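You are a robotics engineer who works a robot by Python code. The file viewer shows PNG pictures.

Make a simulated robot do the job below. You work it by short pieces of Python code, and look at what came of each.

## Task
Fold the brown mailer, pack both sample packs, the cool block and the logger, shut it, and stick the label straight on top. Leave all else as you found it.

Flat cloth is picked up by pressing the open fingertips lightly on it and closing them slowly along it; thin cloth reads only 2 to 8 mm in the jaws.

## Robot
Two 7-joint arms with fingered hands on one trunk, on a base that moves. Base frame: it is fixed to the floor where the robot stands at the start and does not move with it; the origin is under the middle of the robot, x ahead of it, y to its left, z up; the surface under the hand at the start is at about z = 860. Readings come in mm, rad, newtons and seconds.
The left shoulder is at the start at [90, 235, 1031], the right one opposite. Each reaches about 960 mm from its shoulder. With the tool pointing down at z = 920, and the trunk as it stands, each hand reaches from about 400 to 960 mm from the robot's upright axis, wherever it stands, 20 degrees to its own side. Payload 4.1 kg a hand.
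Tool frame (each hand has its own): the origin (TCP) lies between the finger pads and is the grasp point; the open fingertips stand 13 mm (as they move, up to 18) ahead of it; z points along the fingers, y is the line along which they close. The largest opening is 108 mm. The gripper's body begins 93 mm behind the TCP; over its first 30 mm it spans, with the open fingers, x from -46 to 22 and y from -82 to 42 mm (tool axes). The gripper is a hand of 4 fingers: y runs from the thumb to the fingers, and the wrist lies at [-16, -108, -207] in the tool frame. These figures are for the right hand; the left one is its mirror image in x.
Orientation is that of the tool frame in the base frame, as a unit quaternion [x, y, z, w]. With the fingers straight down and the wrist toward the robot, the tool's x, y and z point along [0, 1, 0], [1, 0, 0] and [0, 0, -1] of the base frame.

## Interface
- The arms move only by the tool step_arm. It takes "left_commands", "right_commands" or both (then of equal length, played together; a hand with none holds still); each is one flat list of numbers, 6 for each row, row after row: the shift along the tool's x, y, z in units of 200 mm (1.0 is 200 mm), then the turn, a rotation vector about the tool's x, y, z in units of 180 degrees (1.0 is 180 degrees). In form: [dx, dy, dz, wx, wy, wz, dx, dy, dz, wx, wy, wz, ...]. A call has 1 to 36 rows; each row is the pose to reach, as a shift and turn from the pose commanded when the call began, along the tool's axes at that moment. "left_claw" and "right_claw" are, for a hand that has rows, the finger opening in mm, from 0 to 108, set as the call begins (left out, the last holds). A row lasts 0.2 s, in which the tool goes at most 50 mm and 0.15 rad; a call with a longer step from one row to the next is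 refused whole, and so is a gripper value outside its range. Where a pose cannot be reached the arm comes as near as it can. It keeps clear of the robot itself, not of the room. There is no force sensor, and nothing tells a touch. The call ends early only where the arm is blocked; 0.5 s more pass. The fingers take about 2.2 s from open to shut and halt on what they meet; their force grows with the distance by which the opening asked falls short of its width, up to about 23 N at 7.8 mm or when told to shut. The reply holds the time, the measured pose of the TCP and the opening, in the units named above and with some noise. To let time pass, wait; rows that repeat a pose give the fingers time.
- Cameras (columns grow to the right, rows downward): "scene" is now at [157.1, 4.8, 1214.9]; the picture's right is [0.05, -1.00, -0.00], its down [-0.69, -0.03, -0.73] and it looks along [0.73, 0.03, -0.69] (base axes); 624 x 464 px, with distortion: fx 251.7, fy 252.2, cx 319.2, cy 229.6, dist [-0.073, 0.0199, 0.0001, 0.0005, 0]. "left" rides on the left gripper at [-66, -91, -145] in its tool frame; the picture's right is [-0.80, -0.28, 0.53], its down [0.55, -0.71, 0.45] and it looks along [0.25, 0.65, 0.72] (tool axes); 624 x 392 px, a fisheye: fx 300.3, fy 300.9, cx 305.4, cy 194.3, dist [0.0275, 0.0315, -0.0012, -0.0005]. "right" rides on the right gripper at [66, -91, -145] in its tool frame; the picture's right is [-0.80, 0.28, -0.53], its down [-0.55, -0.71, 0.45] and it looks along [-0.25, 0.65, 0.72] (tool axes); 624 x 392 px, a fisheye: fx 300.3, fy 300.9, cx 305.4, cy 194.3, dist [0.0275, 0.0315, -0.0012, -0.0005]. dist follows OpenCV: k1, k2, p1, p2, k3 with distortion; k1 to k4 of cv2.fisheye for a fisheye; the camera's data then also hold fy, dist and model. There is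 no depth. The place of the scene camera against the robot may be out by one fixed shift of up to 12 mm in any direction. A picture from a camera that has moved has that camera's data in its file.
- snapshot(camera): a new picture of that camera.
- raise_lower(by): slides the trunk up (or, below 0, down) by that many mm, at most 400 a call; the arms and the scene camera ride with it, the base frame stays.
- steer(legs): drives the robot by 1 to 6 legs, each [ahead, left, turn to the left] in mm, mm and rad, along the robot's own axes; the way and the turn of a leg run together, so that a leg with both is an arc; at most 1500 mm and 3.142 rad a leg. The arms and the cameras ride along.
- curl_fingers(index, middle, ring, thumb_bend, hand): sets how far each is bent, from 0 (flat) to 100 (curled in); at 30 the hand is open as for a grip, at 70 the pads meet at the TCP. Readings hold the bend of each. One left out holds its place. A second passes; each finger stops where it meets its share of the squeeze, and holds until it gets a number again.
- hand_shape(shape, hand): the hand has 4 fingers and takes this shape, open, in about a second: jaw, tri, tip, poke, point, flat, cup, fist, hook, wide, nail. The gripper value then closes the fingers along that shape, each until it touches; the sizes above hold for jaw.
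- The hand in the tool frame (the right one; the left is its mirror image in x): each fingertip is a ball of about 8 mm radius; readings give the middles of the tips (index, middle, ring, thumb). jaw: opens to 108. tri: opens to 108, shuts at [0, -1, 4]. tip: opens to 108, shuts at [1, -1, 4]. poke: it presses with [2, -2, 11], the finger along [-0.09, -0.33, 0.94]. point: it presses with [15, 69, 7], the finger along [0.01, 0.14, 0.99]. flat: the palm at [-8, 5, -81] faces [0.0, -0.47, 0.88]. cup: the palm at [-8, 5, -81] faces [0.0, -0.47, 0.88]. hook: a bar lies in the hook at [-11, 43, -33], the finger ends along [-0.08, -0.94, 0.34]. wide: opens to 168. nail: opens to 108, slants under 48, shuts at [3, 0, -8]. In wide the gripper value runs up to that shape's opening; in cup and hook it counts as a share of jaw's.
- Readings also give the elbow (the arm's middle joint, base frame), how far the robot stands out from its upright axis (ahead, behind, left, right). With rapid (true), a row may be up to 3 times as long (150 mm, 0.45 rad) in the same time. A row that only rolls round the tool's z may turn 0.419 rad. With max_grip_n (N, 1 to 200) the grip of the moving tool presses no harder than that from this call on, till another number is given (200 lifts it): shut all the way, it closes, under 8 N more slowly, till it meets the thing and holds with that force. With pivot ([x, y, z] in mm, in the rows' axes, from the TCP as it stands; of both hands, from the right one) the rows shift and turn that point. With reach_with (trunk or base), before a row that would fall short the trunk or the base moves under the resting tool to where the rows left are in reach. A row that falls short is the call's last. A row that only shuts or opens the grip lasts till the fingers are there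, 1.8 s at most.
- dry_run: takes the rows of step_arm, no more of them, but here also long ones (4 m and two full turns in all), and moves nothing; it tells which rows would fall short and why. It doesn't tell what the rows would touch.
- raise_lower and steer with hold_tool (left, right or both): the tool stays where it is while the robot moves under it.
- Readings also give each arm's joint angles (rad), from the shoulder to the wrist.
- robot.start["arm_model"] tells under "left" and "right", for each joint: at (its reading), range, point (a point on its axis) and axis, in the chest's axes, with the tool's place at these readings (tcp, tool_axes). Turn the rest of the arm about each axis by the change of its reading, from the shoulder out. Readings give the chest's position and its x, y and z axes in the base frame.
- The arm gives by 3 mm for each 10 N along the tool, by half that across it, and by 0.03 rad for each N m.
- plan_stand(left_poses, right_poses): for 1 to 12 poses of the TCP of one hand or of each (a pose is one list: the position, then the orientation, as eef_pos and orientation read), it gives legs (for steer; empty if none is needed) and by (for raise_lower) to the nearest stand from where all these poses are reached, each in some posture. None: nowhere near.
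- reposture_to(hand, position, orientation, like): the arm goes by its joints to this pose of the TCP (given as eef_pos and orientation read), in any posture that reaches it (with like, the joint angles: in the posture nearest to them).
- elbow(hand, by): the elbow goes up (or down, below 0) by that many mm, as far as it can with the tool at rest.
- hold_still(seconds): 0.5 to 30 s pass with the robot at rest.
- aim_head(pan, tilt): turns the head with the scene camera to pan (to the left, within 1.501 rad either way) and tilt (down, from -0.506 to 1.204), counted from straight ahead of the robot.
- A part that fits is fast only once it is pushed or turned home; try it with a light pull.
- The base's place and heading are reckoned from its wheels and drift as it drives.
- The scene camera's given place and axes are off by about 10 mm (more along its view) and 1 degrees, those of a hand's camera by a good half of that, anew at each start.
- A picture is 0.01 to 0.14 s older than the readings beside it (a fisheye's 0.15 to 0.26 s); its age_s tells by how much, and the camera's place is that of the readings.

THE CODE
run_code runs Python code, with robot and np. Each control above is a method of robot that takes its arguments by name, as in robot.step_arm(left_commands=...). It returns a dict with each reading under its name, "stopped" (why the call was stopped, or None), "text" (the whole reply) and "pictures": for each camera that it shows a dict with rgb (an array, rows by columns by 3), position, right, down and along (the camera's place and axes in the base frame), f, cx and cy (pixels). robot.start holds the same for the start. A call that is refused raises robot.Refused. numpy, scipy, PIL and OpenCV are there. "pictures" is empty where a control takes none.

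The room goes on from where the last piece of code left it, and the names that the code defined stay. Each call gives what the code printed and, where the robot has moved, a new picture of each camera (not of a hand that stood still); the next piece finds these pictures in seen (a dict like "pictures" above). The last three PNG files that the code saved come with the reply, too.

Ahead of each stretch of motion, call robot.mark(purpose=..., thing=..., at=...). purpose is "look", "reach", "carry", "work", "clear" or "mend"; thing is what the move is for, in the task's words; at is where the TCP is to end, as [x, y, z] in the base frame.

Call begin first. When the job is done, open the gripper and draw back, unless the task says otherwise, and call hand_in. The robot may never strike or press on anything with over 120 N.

Request:
begin()

```text
The code runs in /workdir/runs/start0.
time: 0.0
left_eef_pos: [622.8, 259.8, 1017.7]
left_orientation: [0.707, 0.707, -0.001, 0.0]
left_gripper_width: 107.6
left_shape: jaw
left_bend: [30.0, 30.0, 30.0, 30.0]
left_fingertips: [[-9.3, 61.0, 3.5], [10.1, 61.8, 3.6], [28.4, 61.8, -0.4], [6.1, -61.0, 1.8]]
left_joint angles: [1.192, 1.131, -0.565, 2.117, 1.215, -1.768, 1.073]
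left_elbow: [352.1, 518.4, 1036.7]
right_eef_pos: [518.9, -245.5, 1011.8]
right_orientation: [0.707, 0.707, 0.0, 0.0]
right_gripper_width: 107.8
right_shape: jaw
right_bend: [30.0, 30.0, 30.0, 30.0]
right_fingertips: [[8.5, 61.3, 3.7], [-10.1, 61.8, 3.8], [-28.4, 62.3, -0.1], [-7.3, -60.4, 2.1]]
right_joint angles: [1.23, 1.278, -0.476, 2.054, -1.77, 1.77, -2.192]
right_elbow: [313.0, -542.1, 1075.7]
trunk travel left (down, up): [-525.0, 415.0]
robot x, y, heading: [-0.4, 1.6, 0.004]
stands out: [704.0, 289.0, 595.0, 626.0]
chest position: [4.6, -0.8, 1018.3]
chest axes: [[1.0, 0.0, -0.0039], [0.0, 1.0, 0.0001], [0.0039, -0.0001, 1.0]]
head pan, tilt: [0.047, 0.754]
at 0 s; pictures: scene, right, left
```

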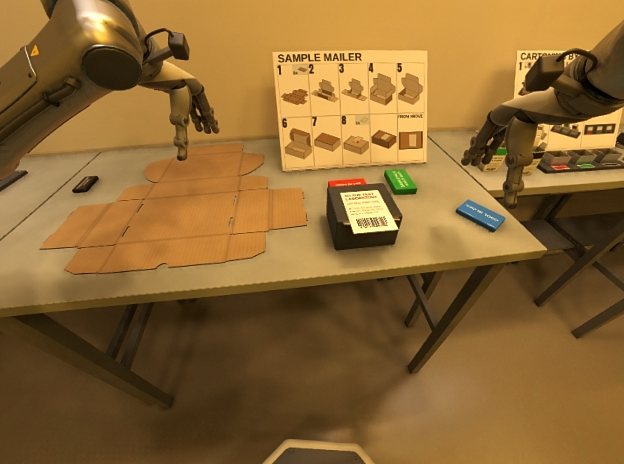

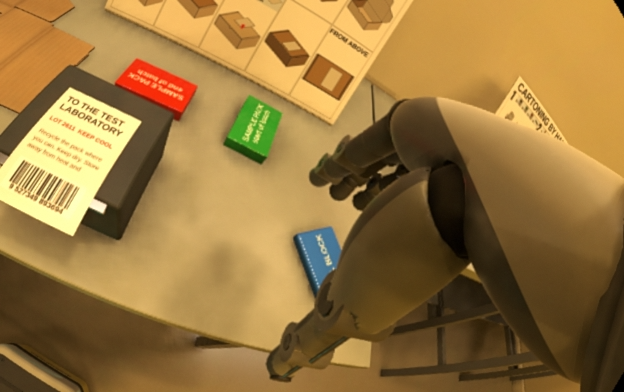

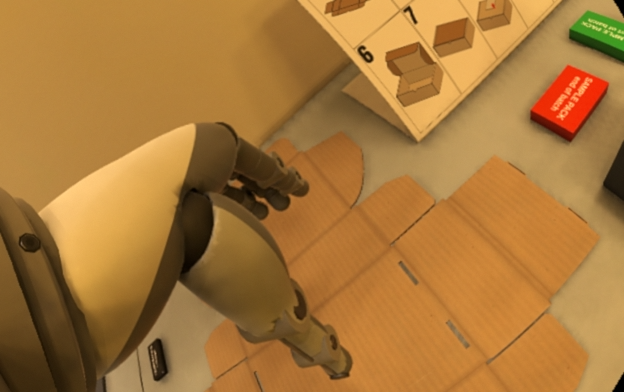

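```python
import numpy as np, cv2
from PIL import Image
print(robot.start.keys())
P=robot.start['pictures']
for k,v in P.items():
    print(k,{a:(b if a!='rgb' else b.shape) for a,b in v.items()})
def save(img,name,box=None,s=1):
    im=Image.fromarray(img)
    if box: im=im.crop(box)
    im=im.resize((int(im.width*s),int(im.height*s)),Image.LANCZOS)
    im.save(name)
save(P['scene']['rgb'],'a.png',(265,40,440,180),7)
save(P['scene']['rgb'],'b.png',(20,120,330,290),4)
print(robot.start['arm_model'])
print(robot.start['text'])
```

```text
dict_keys(['stopped', 'text', 'time', 'left_eef_pos', 'left_orientation', 'left_gripper_width', 'left_shape', 'left_bend', 'left_fingertips', 'left_joint angles', 'left_elbow', 'right_eef_pos', 'right_orientation', 'right_gripper_width', 'right_shape', 'right_bend', 'right_fingertips', 'right_joint angles', 'right_elbow', 'trunk travel left (down, up)', 'robot x, y, heading', 'stands out', 'chest position', 'chest axes', 'head pan, tilt', 'pictures', 'arm_model'])
scene {'position': array([ 157.1,    4.8, 1214.9]), 'right': array([ 4.730e-02, -9.989e-01, -3.000e-04]), 'down': array([-0.6866, -0.0323, -0.7263]), 'along': array([ 0.7255,  0.0346, -0.6874]), 'f': 251.7, 'cx': 319.2, 'cy': 229.6, 'fy': 252.2, 'dist': array([-0.073 ,  0.0199,  0.0001,  0.0005,  0.    ]), 'model': 'radial', 'age_s': 0.097, 'rgb': (464, 624, 3)}
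right {'position': array([ 425.7, -179.9, 1156.4]), 'right': array([ 0.2827, -0.7976,  0.5329]), 'down': array([-0.7059, -0.5491, -0.4473]), 'along': array([ 0.6494, -0.2498, -0.7182]), 'f': 300.3, 'cx': 305.4, 'cy': 194.3, 'fy': 300.9, 'dist': array([ 0.0275,  0.0315, -0.0012, -0.0005]), 'model': 'fisheye', 'age_s': 0.175, 'rgb': (392, 624, 3)}
left {'position': array([ 531.5,  193.4, 1162. ]), 'right': array([-0.2841, -0.7985, -0.5308]), 'down': array([-0.7056,  0.5489, -0.4481]), 'along': array([ 0.6492,  0.2472, -0.7193]), 'f': 300.3, 'cx': 305.4, 'cy': 194.3, 'fy': 300.9, 'dist': array([ 0.0275,  0.0315, -0.0012, -0.0005]), 'model': 'fisheye', 'age_s': 0.169, 'rgb': (392, 624, 3)}
{'left': {'at': [1.19258, 1.13028, -0.56636, 2.11726, 1.2151, -1.76767, 1.07303], 'range': [[-1.15192, 2.96706], [-0.40143, 2.56563], [-2.56563, 2.56563], [0.03491, 2.51327], [-2.86234, 2.86234], [-2.00713, 2.00713], [-3.00197, 3.00197]], 'point': [[66.0, 165.8, 0.5], [86.2, 235.3, 13.7], [158.2, 324.8, 11.7], [347.6, 516.6, 22.9], [402.4, 437.9, 77.3], [504.7, 275.7, 211.0], [538.1, 275.6, 167.3]], 'axis': [[0.0012, -0.9554, -0.2954], [0.3658, -0.2745, 0.8893], [-0.627, -0.7788, 0.0175], [0.3841, -0.3287, -0.8628], [-0.2531, 0.8612, -0.4407], [-0.6985, -0.4779, -0.5326], [-0.6069, 0.0013, 0.7948]], 'slides': [False, False, False, False, False, False, False], 'tcp': [614.3, 259.2, 4.7], 'tool_axes': [[0.0004, 1.0, -0.0013], [1.0, -0.0004, 0.0064], [0.0064, -0.0013, -1.0]]}, 'right': {'at': [1.23063, 1.27828, -0.47682, 2.05495, -1.77046, 1.76994, -2.19213], 'range': [[-1.15192, 2.96706], [-0.40143, 2.56563], [-2.56563, 2.56563], [0.03491, 2.51327], [-2.86234, 2.86234], [-2.00713, 2.00713], [-3.00197, 3.00197]], 'point': [[66.0, -165.6, 0.6], [86.5, -234.9, 14.5], [146.9, -332.2, 22.5], [308.5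, -545.0, 60.1], [368.0, -477.8, 124.2], [400.6, -261.0, 205.0], [434.0, -260.9, 161.3]], 'axis': [[-0.0012, -0.9553, 0.2956], [-0.3302, -0.2787, -0.9018], [0.5261, -0.8476, 0.0693], [-0.5447, -0.2733, 0.7929], [0.3332, 0.7971, 0.5036], [-0.6463, 0.582, -0.4935], [0.607, 0.0002, -0.7947]], 'slides': [False, False, False, False, False, False, False], 'tcp': [510.2, -244.7, -1.2], 'tool_axes': [[-0.0003, 1.0, 0.0], [1.0, 0.0003, 0.0065], [0.0065, 0.0, -1.0]]}}
time: 0.0
left_eef_pos: [622.8, 259.8, 1017.7]
left_orientation: [0.707, 0.707, -0.001, 0.0]
left_gripper_width: 107.6
left_shape: jaw
left_bend: [30.0, 30.0, 30.0, 30.0]
left_fingertips: [[-9.3, 61.0, 3.5], [10.1, 61.8, 3.6], [28.4, 61.8, -0.4], [6.1, -61.0, 1.8]]
left_joint angles: [1.192, 1.131, -0.565, 2.117, 1.215, -1.768, 1.073]
left_elbow: [352.1, 518.4, 1036.7]
right_eef_pos: [518.9, -245.5, 1011.8]
right_orientation: [0.707, 0.707, 0.0, 0.0]
right_gripper_width: 107.8
right_shape: jaw
right_bend: [30.0, 30.0, 30.0, 30.0]
right_fingertips: [[8.5, 61.3, 3.7], [-10.1, 61.8, 3.8], [-28.4, 62.3, -0.1], [-7.3, -60.4, 2.1]]
right_joint angles: [1.23, 1.278, -0.476, 2.054, -1.77, 1.77, -2.192]
right_elbow: [313.0, -542.1, 1075.7]
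trunk travel left (down, up): [-525.0, 415.0]
robot x, y, heading: [-0.4, 1.6, 0.004]
stands out: [704.0, 289.0, 595.0, 626.0]
chest position: [4.6, -0.8, 1018.3]
chest axes: [[1.0, 0.0, -0.0039], [0.0, 1.0, 0.0001], [0.0039, -0.0001, 1.0]]
head pan, tilt: [0.047, 0.754]
at 0 s; pictures: a.png, b.png
```

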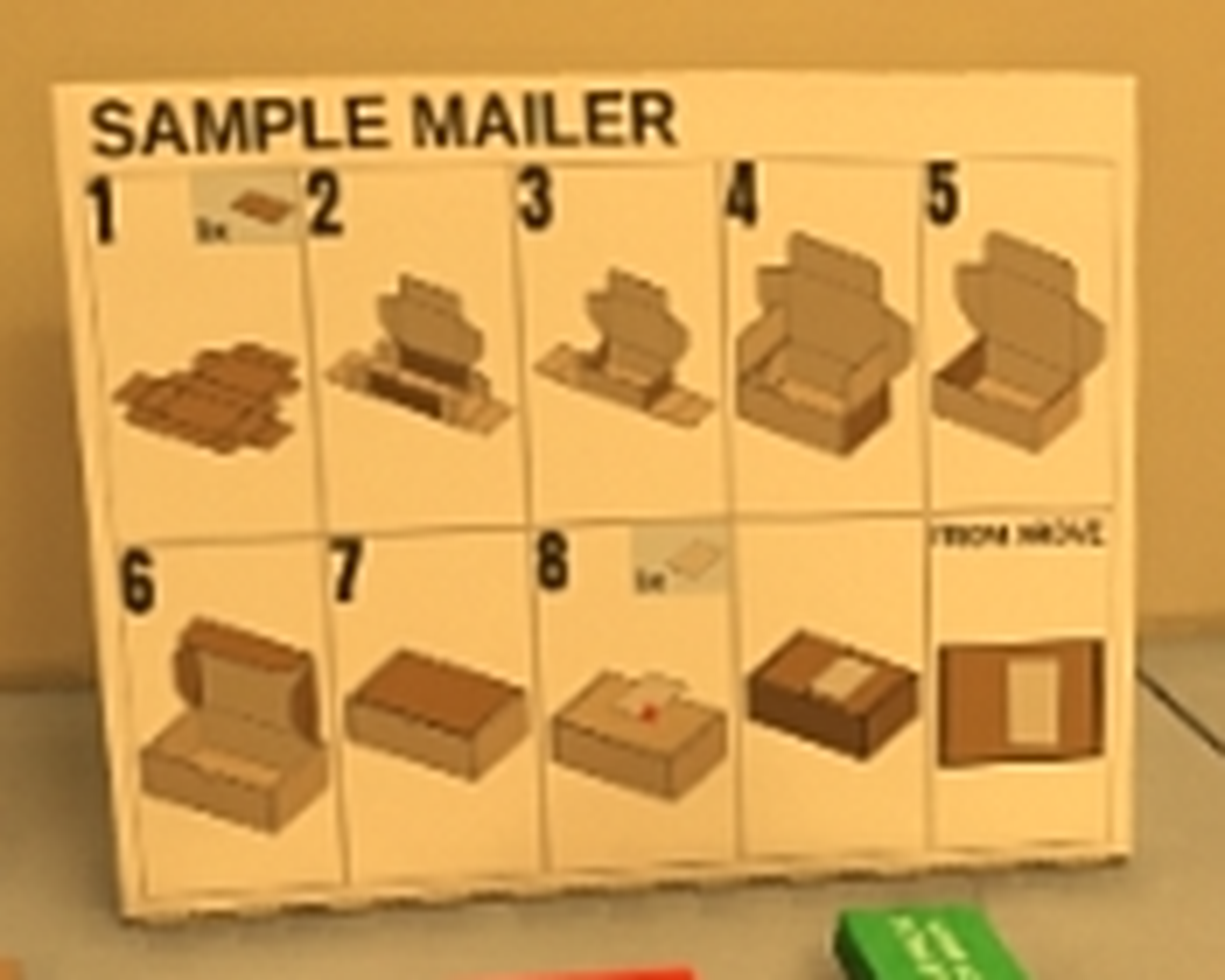

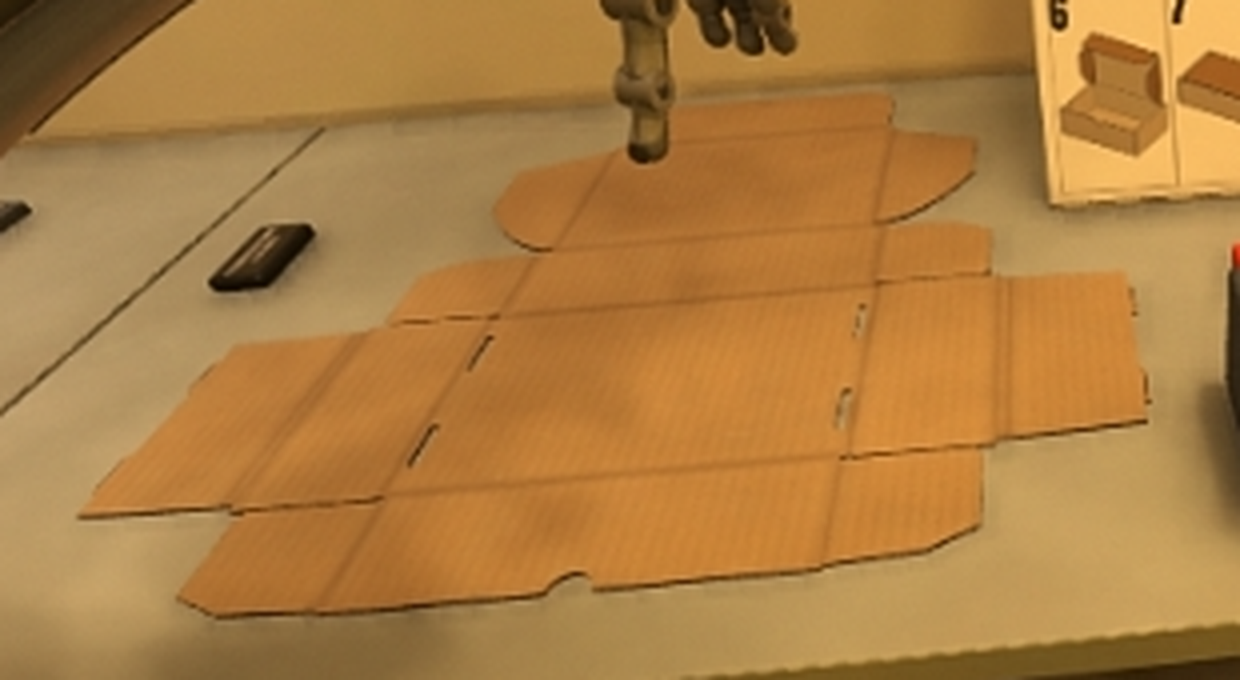

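```python
from scipy.spatial.transform import Rotation as Rot
def camR(c): return np.array([c['right'],c['down'],c['along']])
def proj(c,X):
    X=np.atleast_2d(np.array(X,float)); p=(X-c['position'])@camR(c).T
    d=c['dist']
    if c['model']=='fisheye':
        r=np.hypot(p[:,0],p[:,1]); th=np.arctan2(r,p[:,2])
        td=th*(1+d[0]*th**2+d[1]*th**4+d[2]*th**6+d[3]*th**8)
        s=td/np.maximum(r,1e-9); x=p[:,0]*s;y=p[:,1]*s
    else:
        x=p[:,0]/p[:,2];y=p[:,1]/p[:,2];r2=x*x+y*y
        k=1+d[0]*r2+d[1]*r2**2+d[4]*r2**3
        x,y=x*k+2*d[2]*x*y+d[3]*(r2+2*x*x), y*k+d[2]*(r2+2*y*y)+2*d[3]*x*y
        bad=(p[:,2]<=0)|(r2>4); x=np.where(bad,1e3,x)
    return np.stack([c['f']*x+c['cx'],c['fy']*y+c['cy']],1)
def ray(c,uv):
    uv=np.atleast_2d(np.array(uv,float)); d=c['dist']
    x=(uv[:,0]-c['cx'])/c['f'];y=(uv[:,1]-c['cy'])/c['fy']
    if c['model']=='fisheye':
        td=np.hypot(x,y); th=td.copy()
        for i in range(30): th=td/(1+d[0]*th**2+d[1]*th**4+d[2]*th**6+d[3]*th**8)
        s=np.sin(th)/np.maximum(td,1e-9); v=np.stack([x*s,y*s,np.cos(th)],1)
    else:
        x0,y0=x.copy(),y.copy()
        for i in range(40):
            r2=x*x+y*y;k=1+d[0]*r2+d[1]*r2**2+d[4]*r2**3
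            x=(x0-(2*d[2]*x*y+d[3]*(r2+2*x*x)))/k; y=(y0-(d[2]*(r2+2*y*y)+2*d[3]*x*y))/k
        v=np.stack([x,y,np.ones_like(x)],1); v/=np.linalg.norm(v,axis=1)[:,None]
    return v@camR(c)
def onz(c,uv,z):
    v=ray(c,uv); t=(z-c['position'][2])/v[:,2]; return c['position']+v*t[:,None]
def top(c,z,xr,yr,s=2,grid=50,name=None):
    xs=np.arange(xr[1],xr[0],-1/s); ys=np.arange(yr[1],yr[0],-1/s)
    Y,X=np.meshgrid(ys,xs)
    uv=proj(c,np.stack([X.ravel(),Y.ravel(),np.full(X.size,z)],1)).astype(np.float32)
    im=cv2.remap(c['rgb'],uv[:,0].reshape(X.shape),uv[:,1].reshape(X.shape),cv2.INTER_CUBIC)
    if grid:
        for x in range(int(np.ceil(xr[0]/grid))*grid,int(xr[1]),grid):
            r=int((xr[1]-x)*s); cv2.putText(im,str(x),(2,r-2),0,0.45,(0,255,255),1)
            for y in range(int(np.ceil(yr[0]/grid))*grid,int(yr[1]),grid):
                q=int((yr[1]-y)*s); cv2.drawMarker(im,(q,r),(0,255,255),0,7,1)
        for y in range(int(np.ceil(yr[0]/grid))*grid,int(yr[1]),grid):
            cv2.putText(im,str(y),(int((yr[1]-y)*s)-12,12),0,0.45,(0,255,255),1)
    if name: Image.fromarray(im).save(name)
    return im
def avg(cam,n=6):
    cs=[robot.snapshot(camera=cam)['pictures'][cam] for i in range(n)]
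    c=dict(cs[-1]); c['rgb']=np.mean([k['rgb'].astype(float) for k in cs],0).round().astype(np.uint8)
    for k in ['position','right','down','along']: c[k]=np.mean([q[k] for q in cs],0)
    return c
S0=avg('scene');L0=avg('left');R0=avg('right')
top(S0,860,(350,1000),(-450,700),1.3,name='a.png')
top(L0,860,(350,1000),(-150,650),1.6,name='b.png')
top(R0,860,(350,900),(-450,200),1.8,name='c.png');
```

```text
at 0 s; pictures: a.png, b.png, c.png
```

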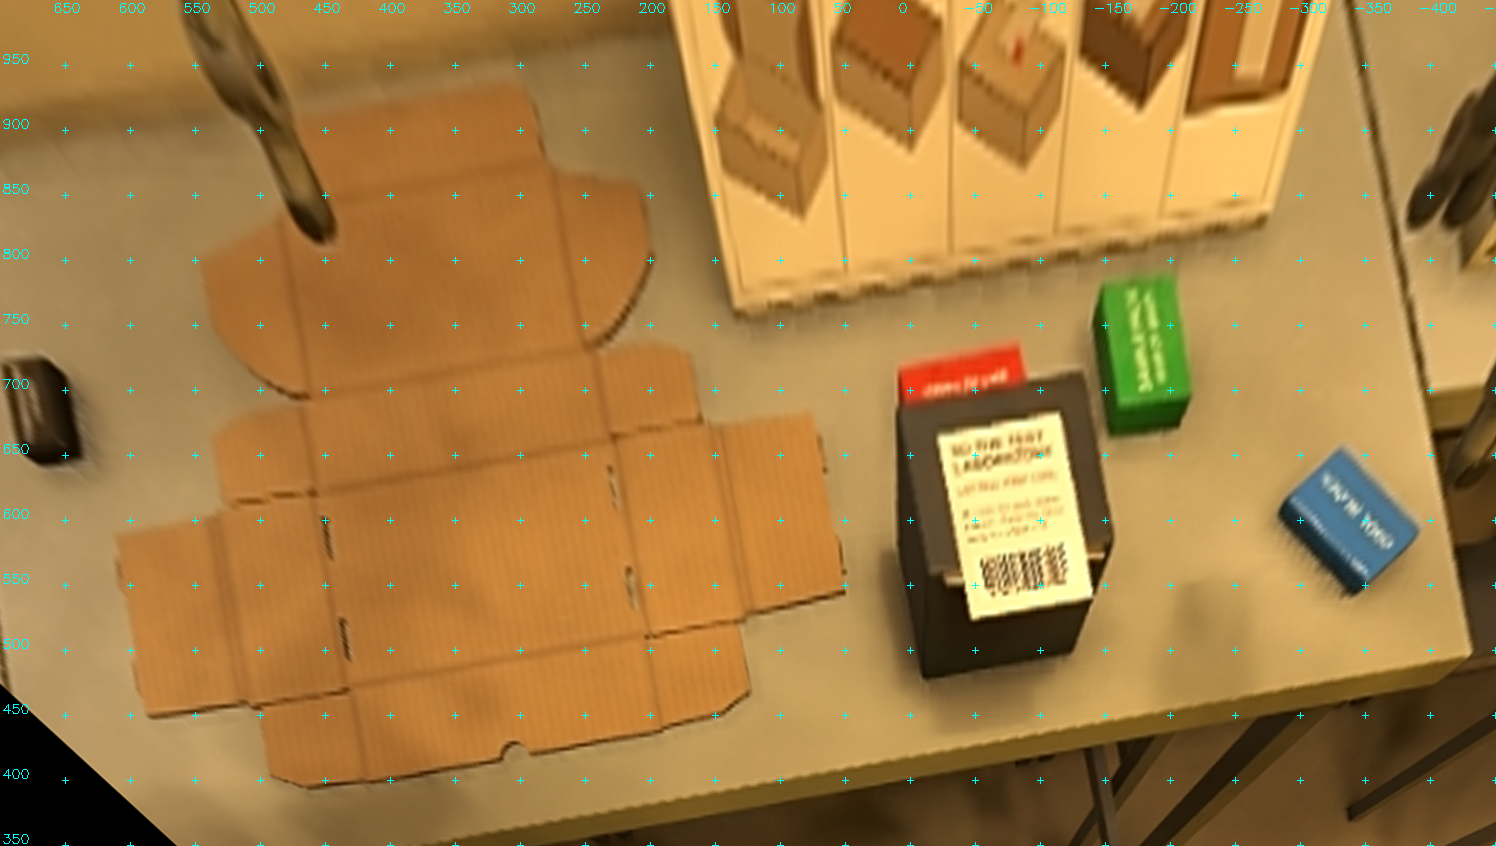

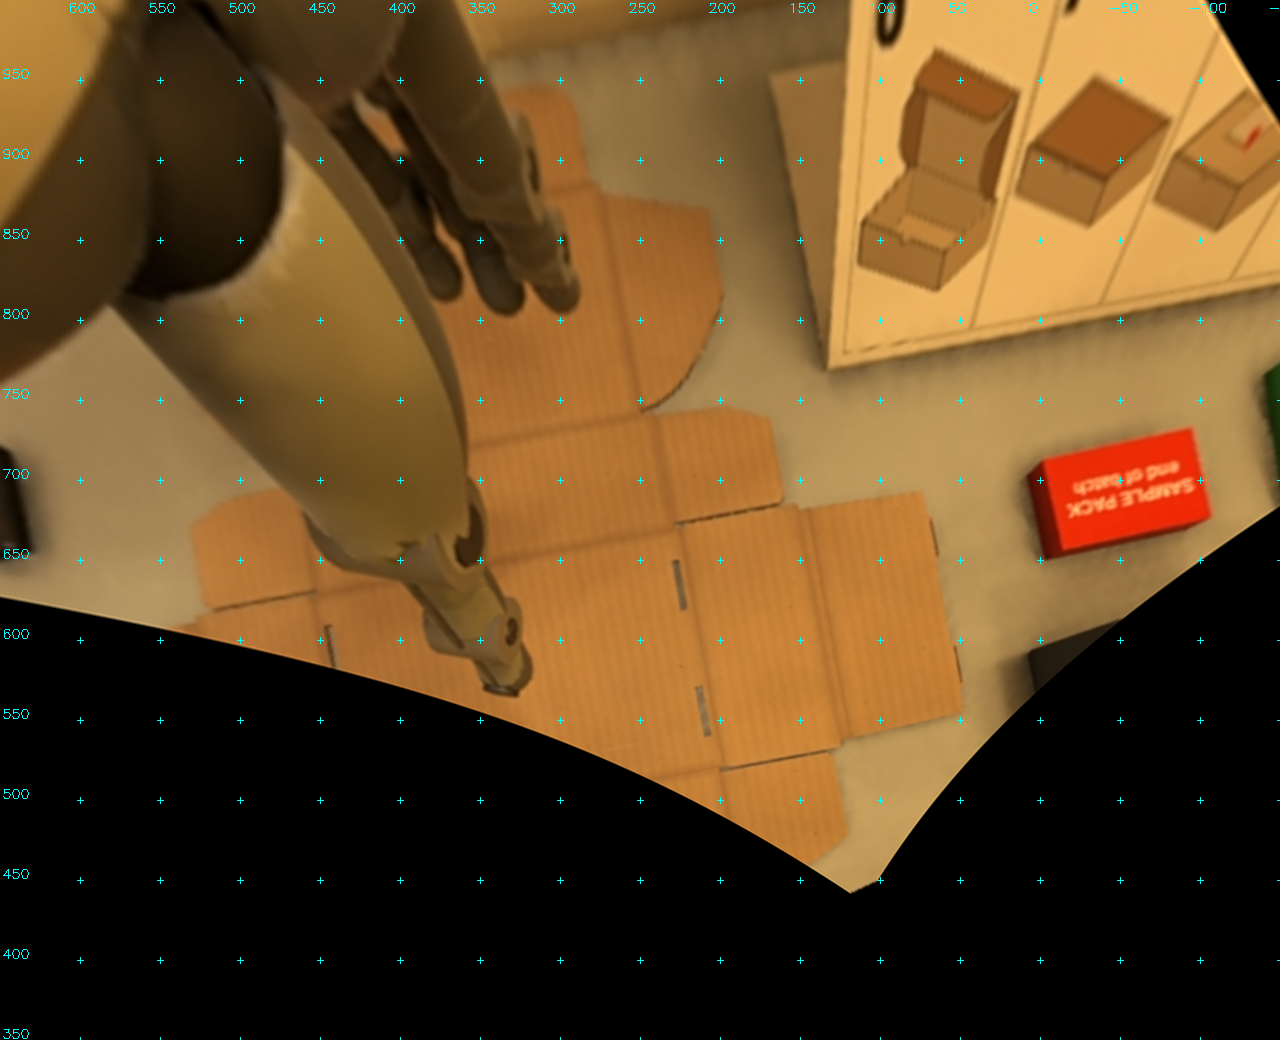

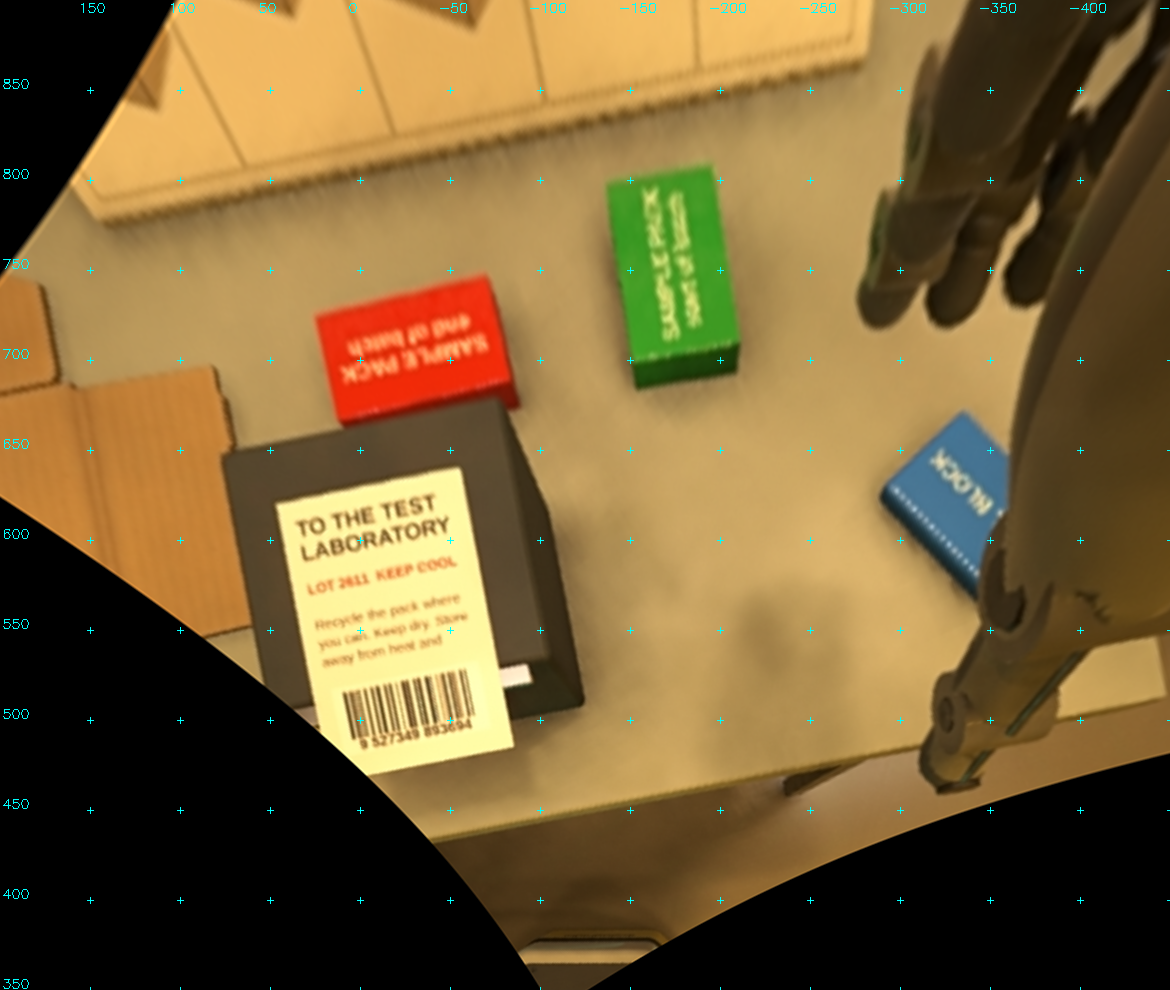

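```python
S0=avg('scene',12);L0=avg('left',12)
save(L0['rgb'],'a.png',(330,120,624,392),4)
save(S0['rgb'],'b.png',(0,150,180,290),7)
save(S0['rgb'],'c.png',(200,150,420,280),6)
```

```text
at 0 s; pictures: a.png, b.png, c.png
```

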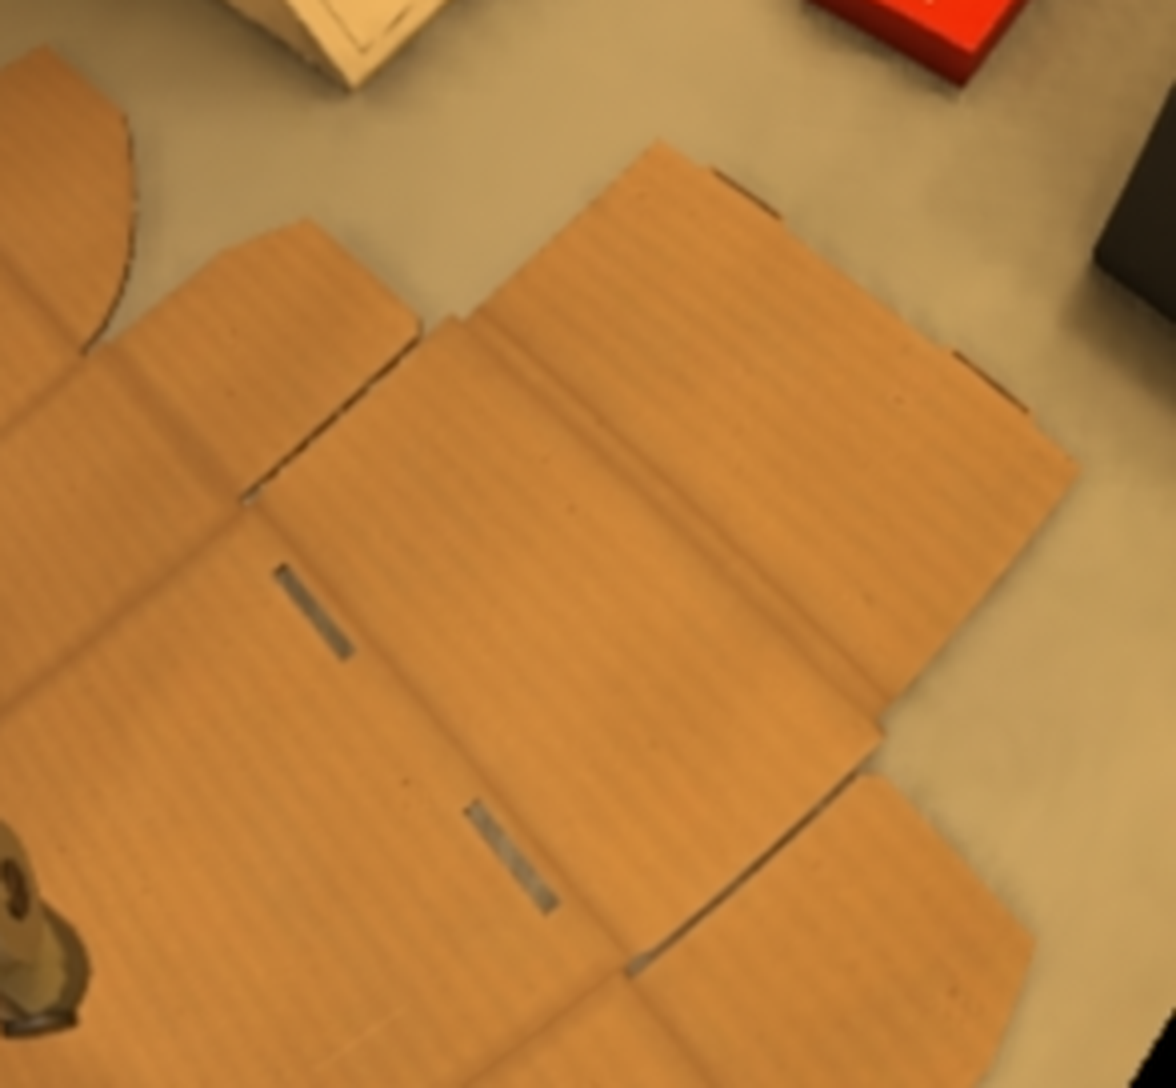

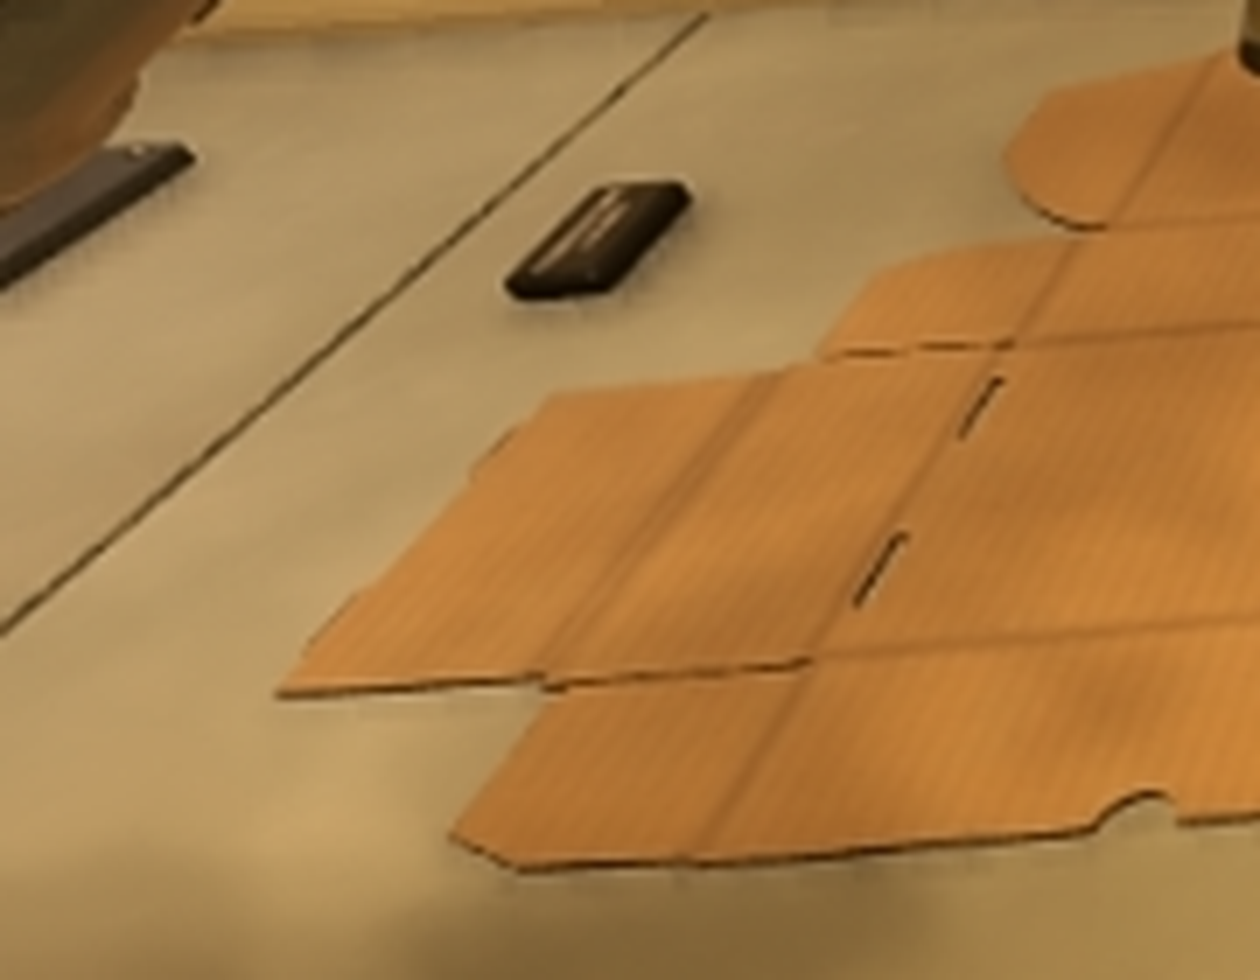

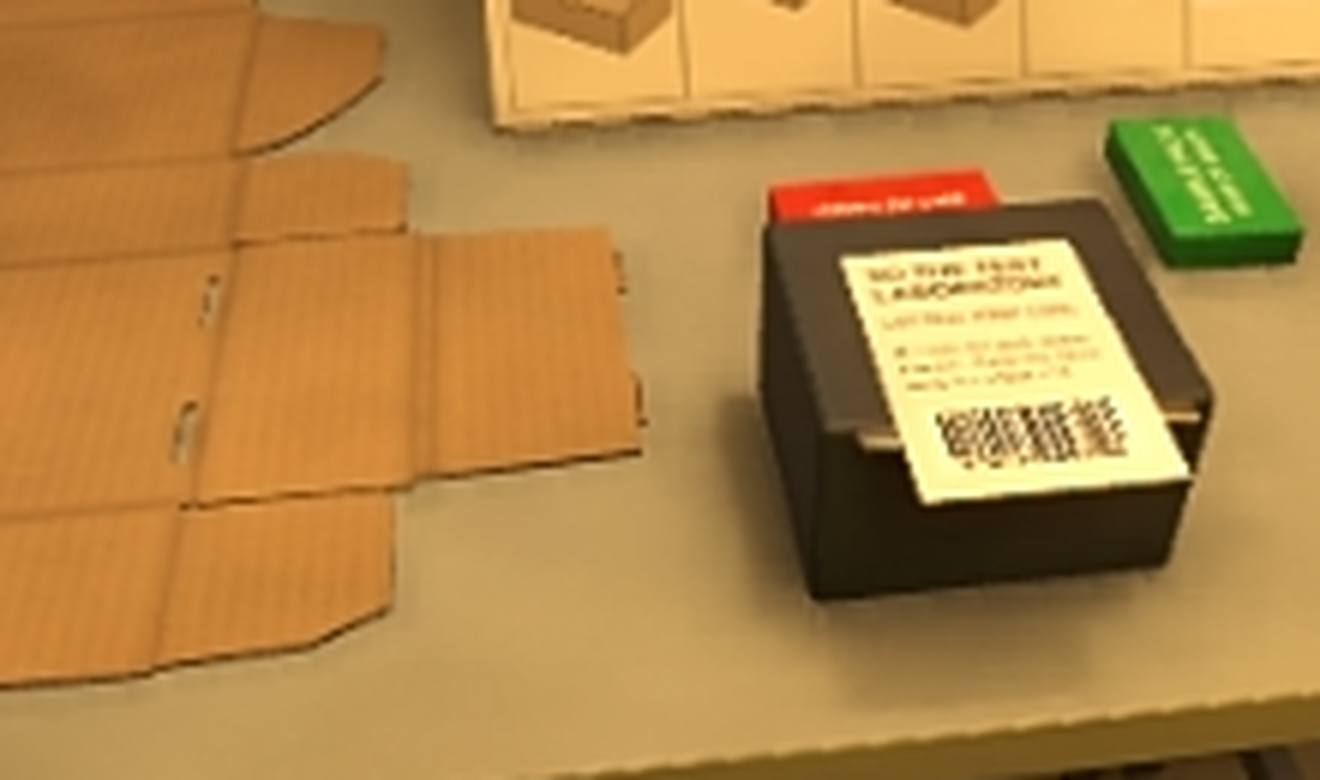

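```python
robot.mark(purpose="look",thing="brown mailer and logger",at=[622.8,259.8,1017.7])
r=robot.aim_head(pan=0.68,tilt=0.62)
print(r['text'])
S1=avg('scene',10)
save(S1['rgb'],'a.png',None,2.4)
```

```text
time: 1.4
left_eef_pos: [623.0, 259.6, 1017.8]
left_orientation: [0.707, 0.707, -0.001, 0.0]
left_gripper_width: 107.6
left_shape: jaw
left_bend: [30.0, 30.0, 30.0, 30.0]
left_fingertips: [[-9.3, 61.0, 3.5], [10.1, 61.8, 3.6], [28.4, 61.8, -0.4], [6.1, -61.0, 1.8]]
left_joint angles: [1.194, 1.129, -0.567, 2.115, 1.216, -1.768, 1.073]
left_elbow: [351.3, 515.5, 1039.9]
right_eef_pos: [519.0, -245.7, 1012.0]
right_orientation: [0.707, 0.707, 0.0, 0.0]
right_gripper_width: 107.8
right_shape: jaw
right_bend: [30.0, 30.0, 30.0, 30.0]
right_fingertips: [[8.5, 61.3, 3.7], [-10.1, 61.8, 3.8], [-28.4, 62.3, -0.1], [-7.3, -60.4, 2.1]]
right_joint angles: [1.23, 1.278, -0.476, 2.054, -1.77, 1.77, -2.194]
right_elbow: [313.0, -542.1, 1075.7]
trunk travel left (down, up): [-525.0, 415.0]
robot x, y, heading: [-0.4, 1.6, 0.004]
stands out: [704.0, 289.0, 595.0, 626.0]
chest position: [4.6, -0.8, 1018.3]
chest axes: [[1.0, 0.0, -0.0039], [0.0, 1.0, 0.0001], [0.0039, -0.0001, 1.0]]
head pan, tilt: [0.679, 0.621]
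at 1 s; pictures: scene, a.png
```

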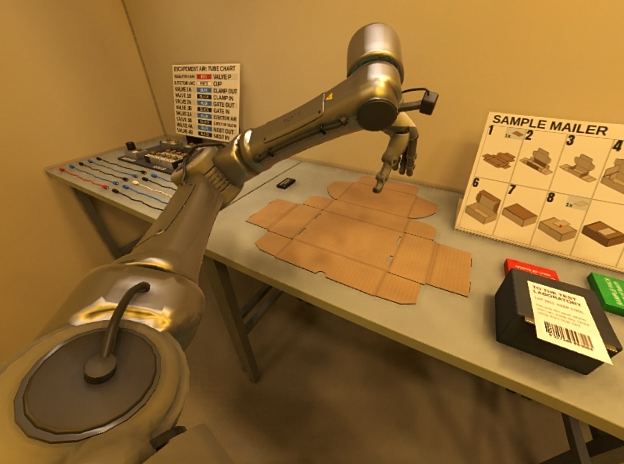

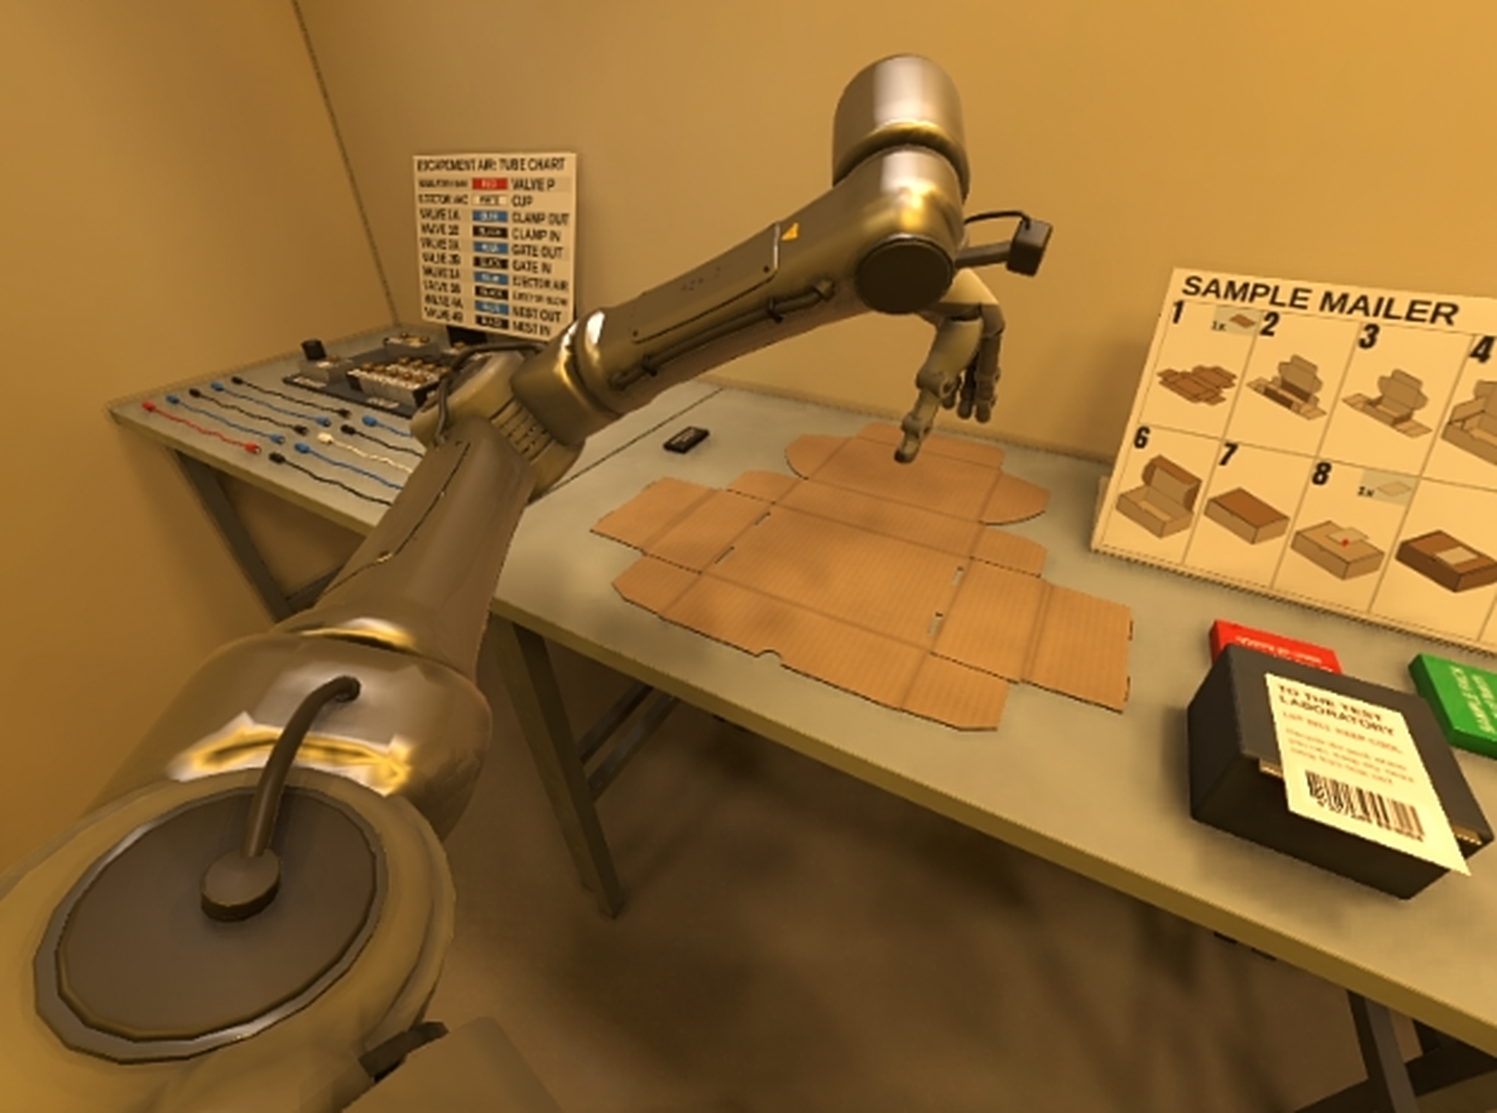

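```python
AM=robot.start['arm_model']
def rotv(a,t):
    a=np.array(a,float);a=a/np.linalg.norm(a);K=np.array([[0,-a[2],a[1]],[a[2],0,-a[0]],[-a[1],a[0],0]])
    return np.eye(3)+np.sin(t)*K+(1-np.cos(t))*K@K
def fk(h,q):
    m=AM[h];R=np.eye(3);p=np.zeros(3);pts=[];axs=[]
    for i in range(7):
        a=np.array(m['axis'][i]);c=np.array(m['point'][i])
        pts.append(R@c+p);axs.append(R@a)
        Ri=rotv(a,q[i]-m['at'][i]); p=p+R@(c-Ri@c); R=R@Ri
    return R@np.array(m['tcp'])+p, R@np.array(m['tool_axes']).T, np.array(pts),np.array(axs)
def ik(h,p,R,q0,it=80,mar=0.06):
    q=np.array(q0,float);lo,hi=np.array(AM[h]['range']).T;lo=lo+mar;hi=hi-mar
    for k in range(it):
        pp,RR,pts,axs=fk(h,q)
        e=np.r_[(p-pp)/300,Rot.from_matrix(R@RR.T).as_rotvec()]
        if np.linalg.norm(e)<1e-3: break
        J=np.r_[np.cross(axs,pp-pts).T/300,axs.T]
        w=np.ones(7)
        for rep in range(3):
            Jw=J*w; dq=w*(Jw.T@np.linalg.solve(Jw@Jw.T+2e-3*np.eye(6),e))
            bad=((q<=lo+1e-6)&(dq<0))|((q>=hi-1e-6)&(dq>0))
            if not bad.any(): break
            w[bad]=0
        dq*=min(1,0.3/max(np.abs(dq).max(),1e-9)); q=np.clip(q+dq,lo,hi)
    return q,np.linalg.norm(e[:3])*300,np.linalg.norm(e[3:])
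for h in ['left','right']:
    print(h,np.round(fk(h,np.zeros(7))[2]),np.round(fk(h,np.zeros(7))[3],2),np.round(fk(h,np.zeros(7))[0]),np.round(fk(h,np.zeros(7))[1],2))
def Rz(d): return rotv([0,0,1],np.radians(d))
def Ry(d): return rotv([0,1,0],np.radians(d))
def Rx(d): return rotv([1,0,0],np.radians(d))
RD=np.array([[0,1,0],[1,0,0],[0,0,-1.]]).T
import itertools
for up in [0,120,240]:
  for d in [480,560,640]:
    s=''
    for yaw in [-60,-30,0,30,60,90,120,150]:
        n=0
        for X,Y in itertools.product([-150,0,150],[-250,-110,0,110]):
            q,ep,er=ik('right',np.array([d+X,Y,875-1018-up]),Rz(yaw)@RD,AM['right']['at'])
            n+=(ep<2 and er<0.02)
        s+=f' {yaw}:{n}'
    print(up,d,s)
```

```text
left [[  66.  166.    0.]
 [  66.  239.    0.]
 [  66.  239. -114.]
 [  99.  239. -382.]
 [  68.  239. -488.]
 [  69.  304. -713.]
 [  69.  304. -768.]] [[ 0.   -0.96 -0.3 ]
 [ 1.    0.    0.  ]
 [-0.    0.    1.  ]
 [ 0.   -1.    0.  ]
 [-0.    0.    1.  ]
 [-0.   -1.    0.  ]
 [-0.    0.    1.  ]] [  32.  288. -943.] [[ 0.   0.8 -0.6]
 [ 1.  -0.  -0. ]
 [-0.  -0.6 -0.8]]
right [[  66. -166.    1.]
 [  66. -239.    1.]
 [  66. -239. -114.]
 [  99. -239. -382.]
 [  68. -239. -488.]
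 [  69. -305. -712.]
 [  69. -305. -767.]] [[-0.   -0.96  0.3 ]
 [-1.    0.   -0.  ]
 [ 0.   -0.   -1.  ]
 [ 0.   -1.    0.  ]
 [ 0.   -0.   -1.  ]
 [ 0.   -1.    0.  ]
 [ 0.   -0.   -1.  ]] [  31. -288. -943.] [[-0.   0.8 -0.6]
 [ 1.   0.  -0. ]
 [-0.  -0.6 -0.8]]
0 480  -60:11 -30:10 0:10 30:8 60:4 90:3 120:5 150:2
0 560  -60:12 -30:11 0:11 30:11 60:4 90:2 120:4 150:0
0 640  -60:11 -30:12 0:12 30:8 60:2 90:2 120:4 150:1
120 480  -60:11 -30:10 0:10 30:9 60:5 90:8 120:8 150:4
120 560  -60:12 -30:11 0:10 30:11 60:5 90:7 120:5 150:3
120 640  -60:11 -30:12 0:12 30:10 60:3 90:4 120:5 150:2
240 480  -60:12 -30:11 0:10 30:11 60:10 90:10 120:8 150:5
240 560  -60:11 -30:12 0:12 30:11 60:9 90:10 120:6 150:2
240 640  -60:10 -30:11 0:12 30:8 60:7 90:7 120:5 150:2
at 1 s; pictures: none, as the robot has not moved
```

```python
robot.mark(purpose="reach",thing="brown mailer",at=[571,593,1178])
r=robot.raise_lower(by=160)
r=robot.steer(legs=[[20,232,0.158]])
r=robot.aim_head(pan=0.0,tilt=0.88)
print(r['text'])
ST=r
S2=avg('scene',10);L2=avg('left',6);R2=avg('right',6)
save(S2['rgb'],'a.png',None,2.4)
top(S2,860,(300,1000),(-450,750),1.3,name='b.png');
```

```text
time: 7.8
left_eef_pos: [582.3, 575.7, 1178.1]
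left_orientation: [0.654, 0.757, -0.001, 0.0]
left_gripper_width: 107.6
left_shape: jaw
left_bend: [30.0, 30.0, 30.0, 30.0]
left_fingertips: [[-9.3, 61.0, 3.5], [10.1, 61.8, 3.6], [28.4, 61.8, -0.4], [6.1, -61.0, 1.8]]
left_joint angles: [1.187, 1.129, -0.564, 2.121, 1.215, -1.77, 1.073]
left_elbow: [278.0, 793.2, 1202.8]
right_eef_pos: [551.4, 61.1, 1172.0]
right_orientation: [0.653, 0.757, -0.001, 0.0]
right_gripper_width: 107.8
right_shape: jaw
right_bend: [30.0, 30.0, 30.0, 30.0]
right_fingertips: [[8.5, 61.3, 3.7], [-10.1, 61.8, 3.8], [-28.4, 62.3, -0.1], [-7.3, -60.4, 2.1]]
right_joint angles: [1.225, 1.278, -0.473, 2.058, -1.772, 1.772, -2.19]
right_elbow: [390.3, -265.5, 1237.9]
trunk travel left (down, up): [-686.0, 254.0]
robot x, y, heading: [3.4, 227.3, 0.14]
stands out: [704.0, 289.0, 595.0, 626.0]
chest position: [8.2, 229.1, 1178.4]
chest axes: [[0.9894, 0.1453, -0.0039], [-0.1453, 0.9894, 0.0001], [0.0039, 0.0005, 1.0]]
head pan, tilt: [0.002, 0.878]
at 8 s; pictures: scene, right, left, a.png, b.png
```

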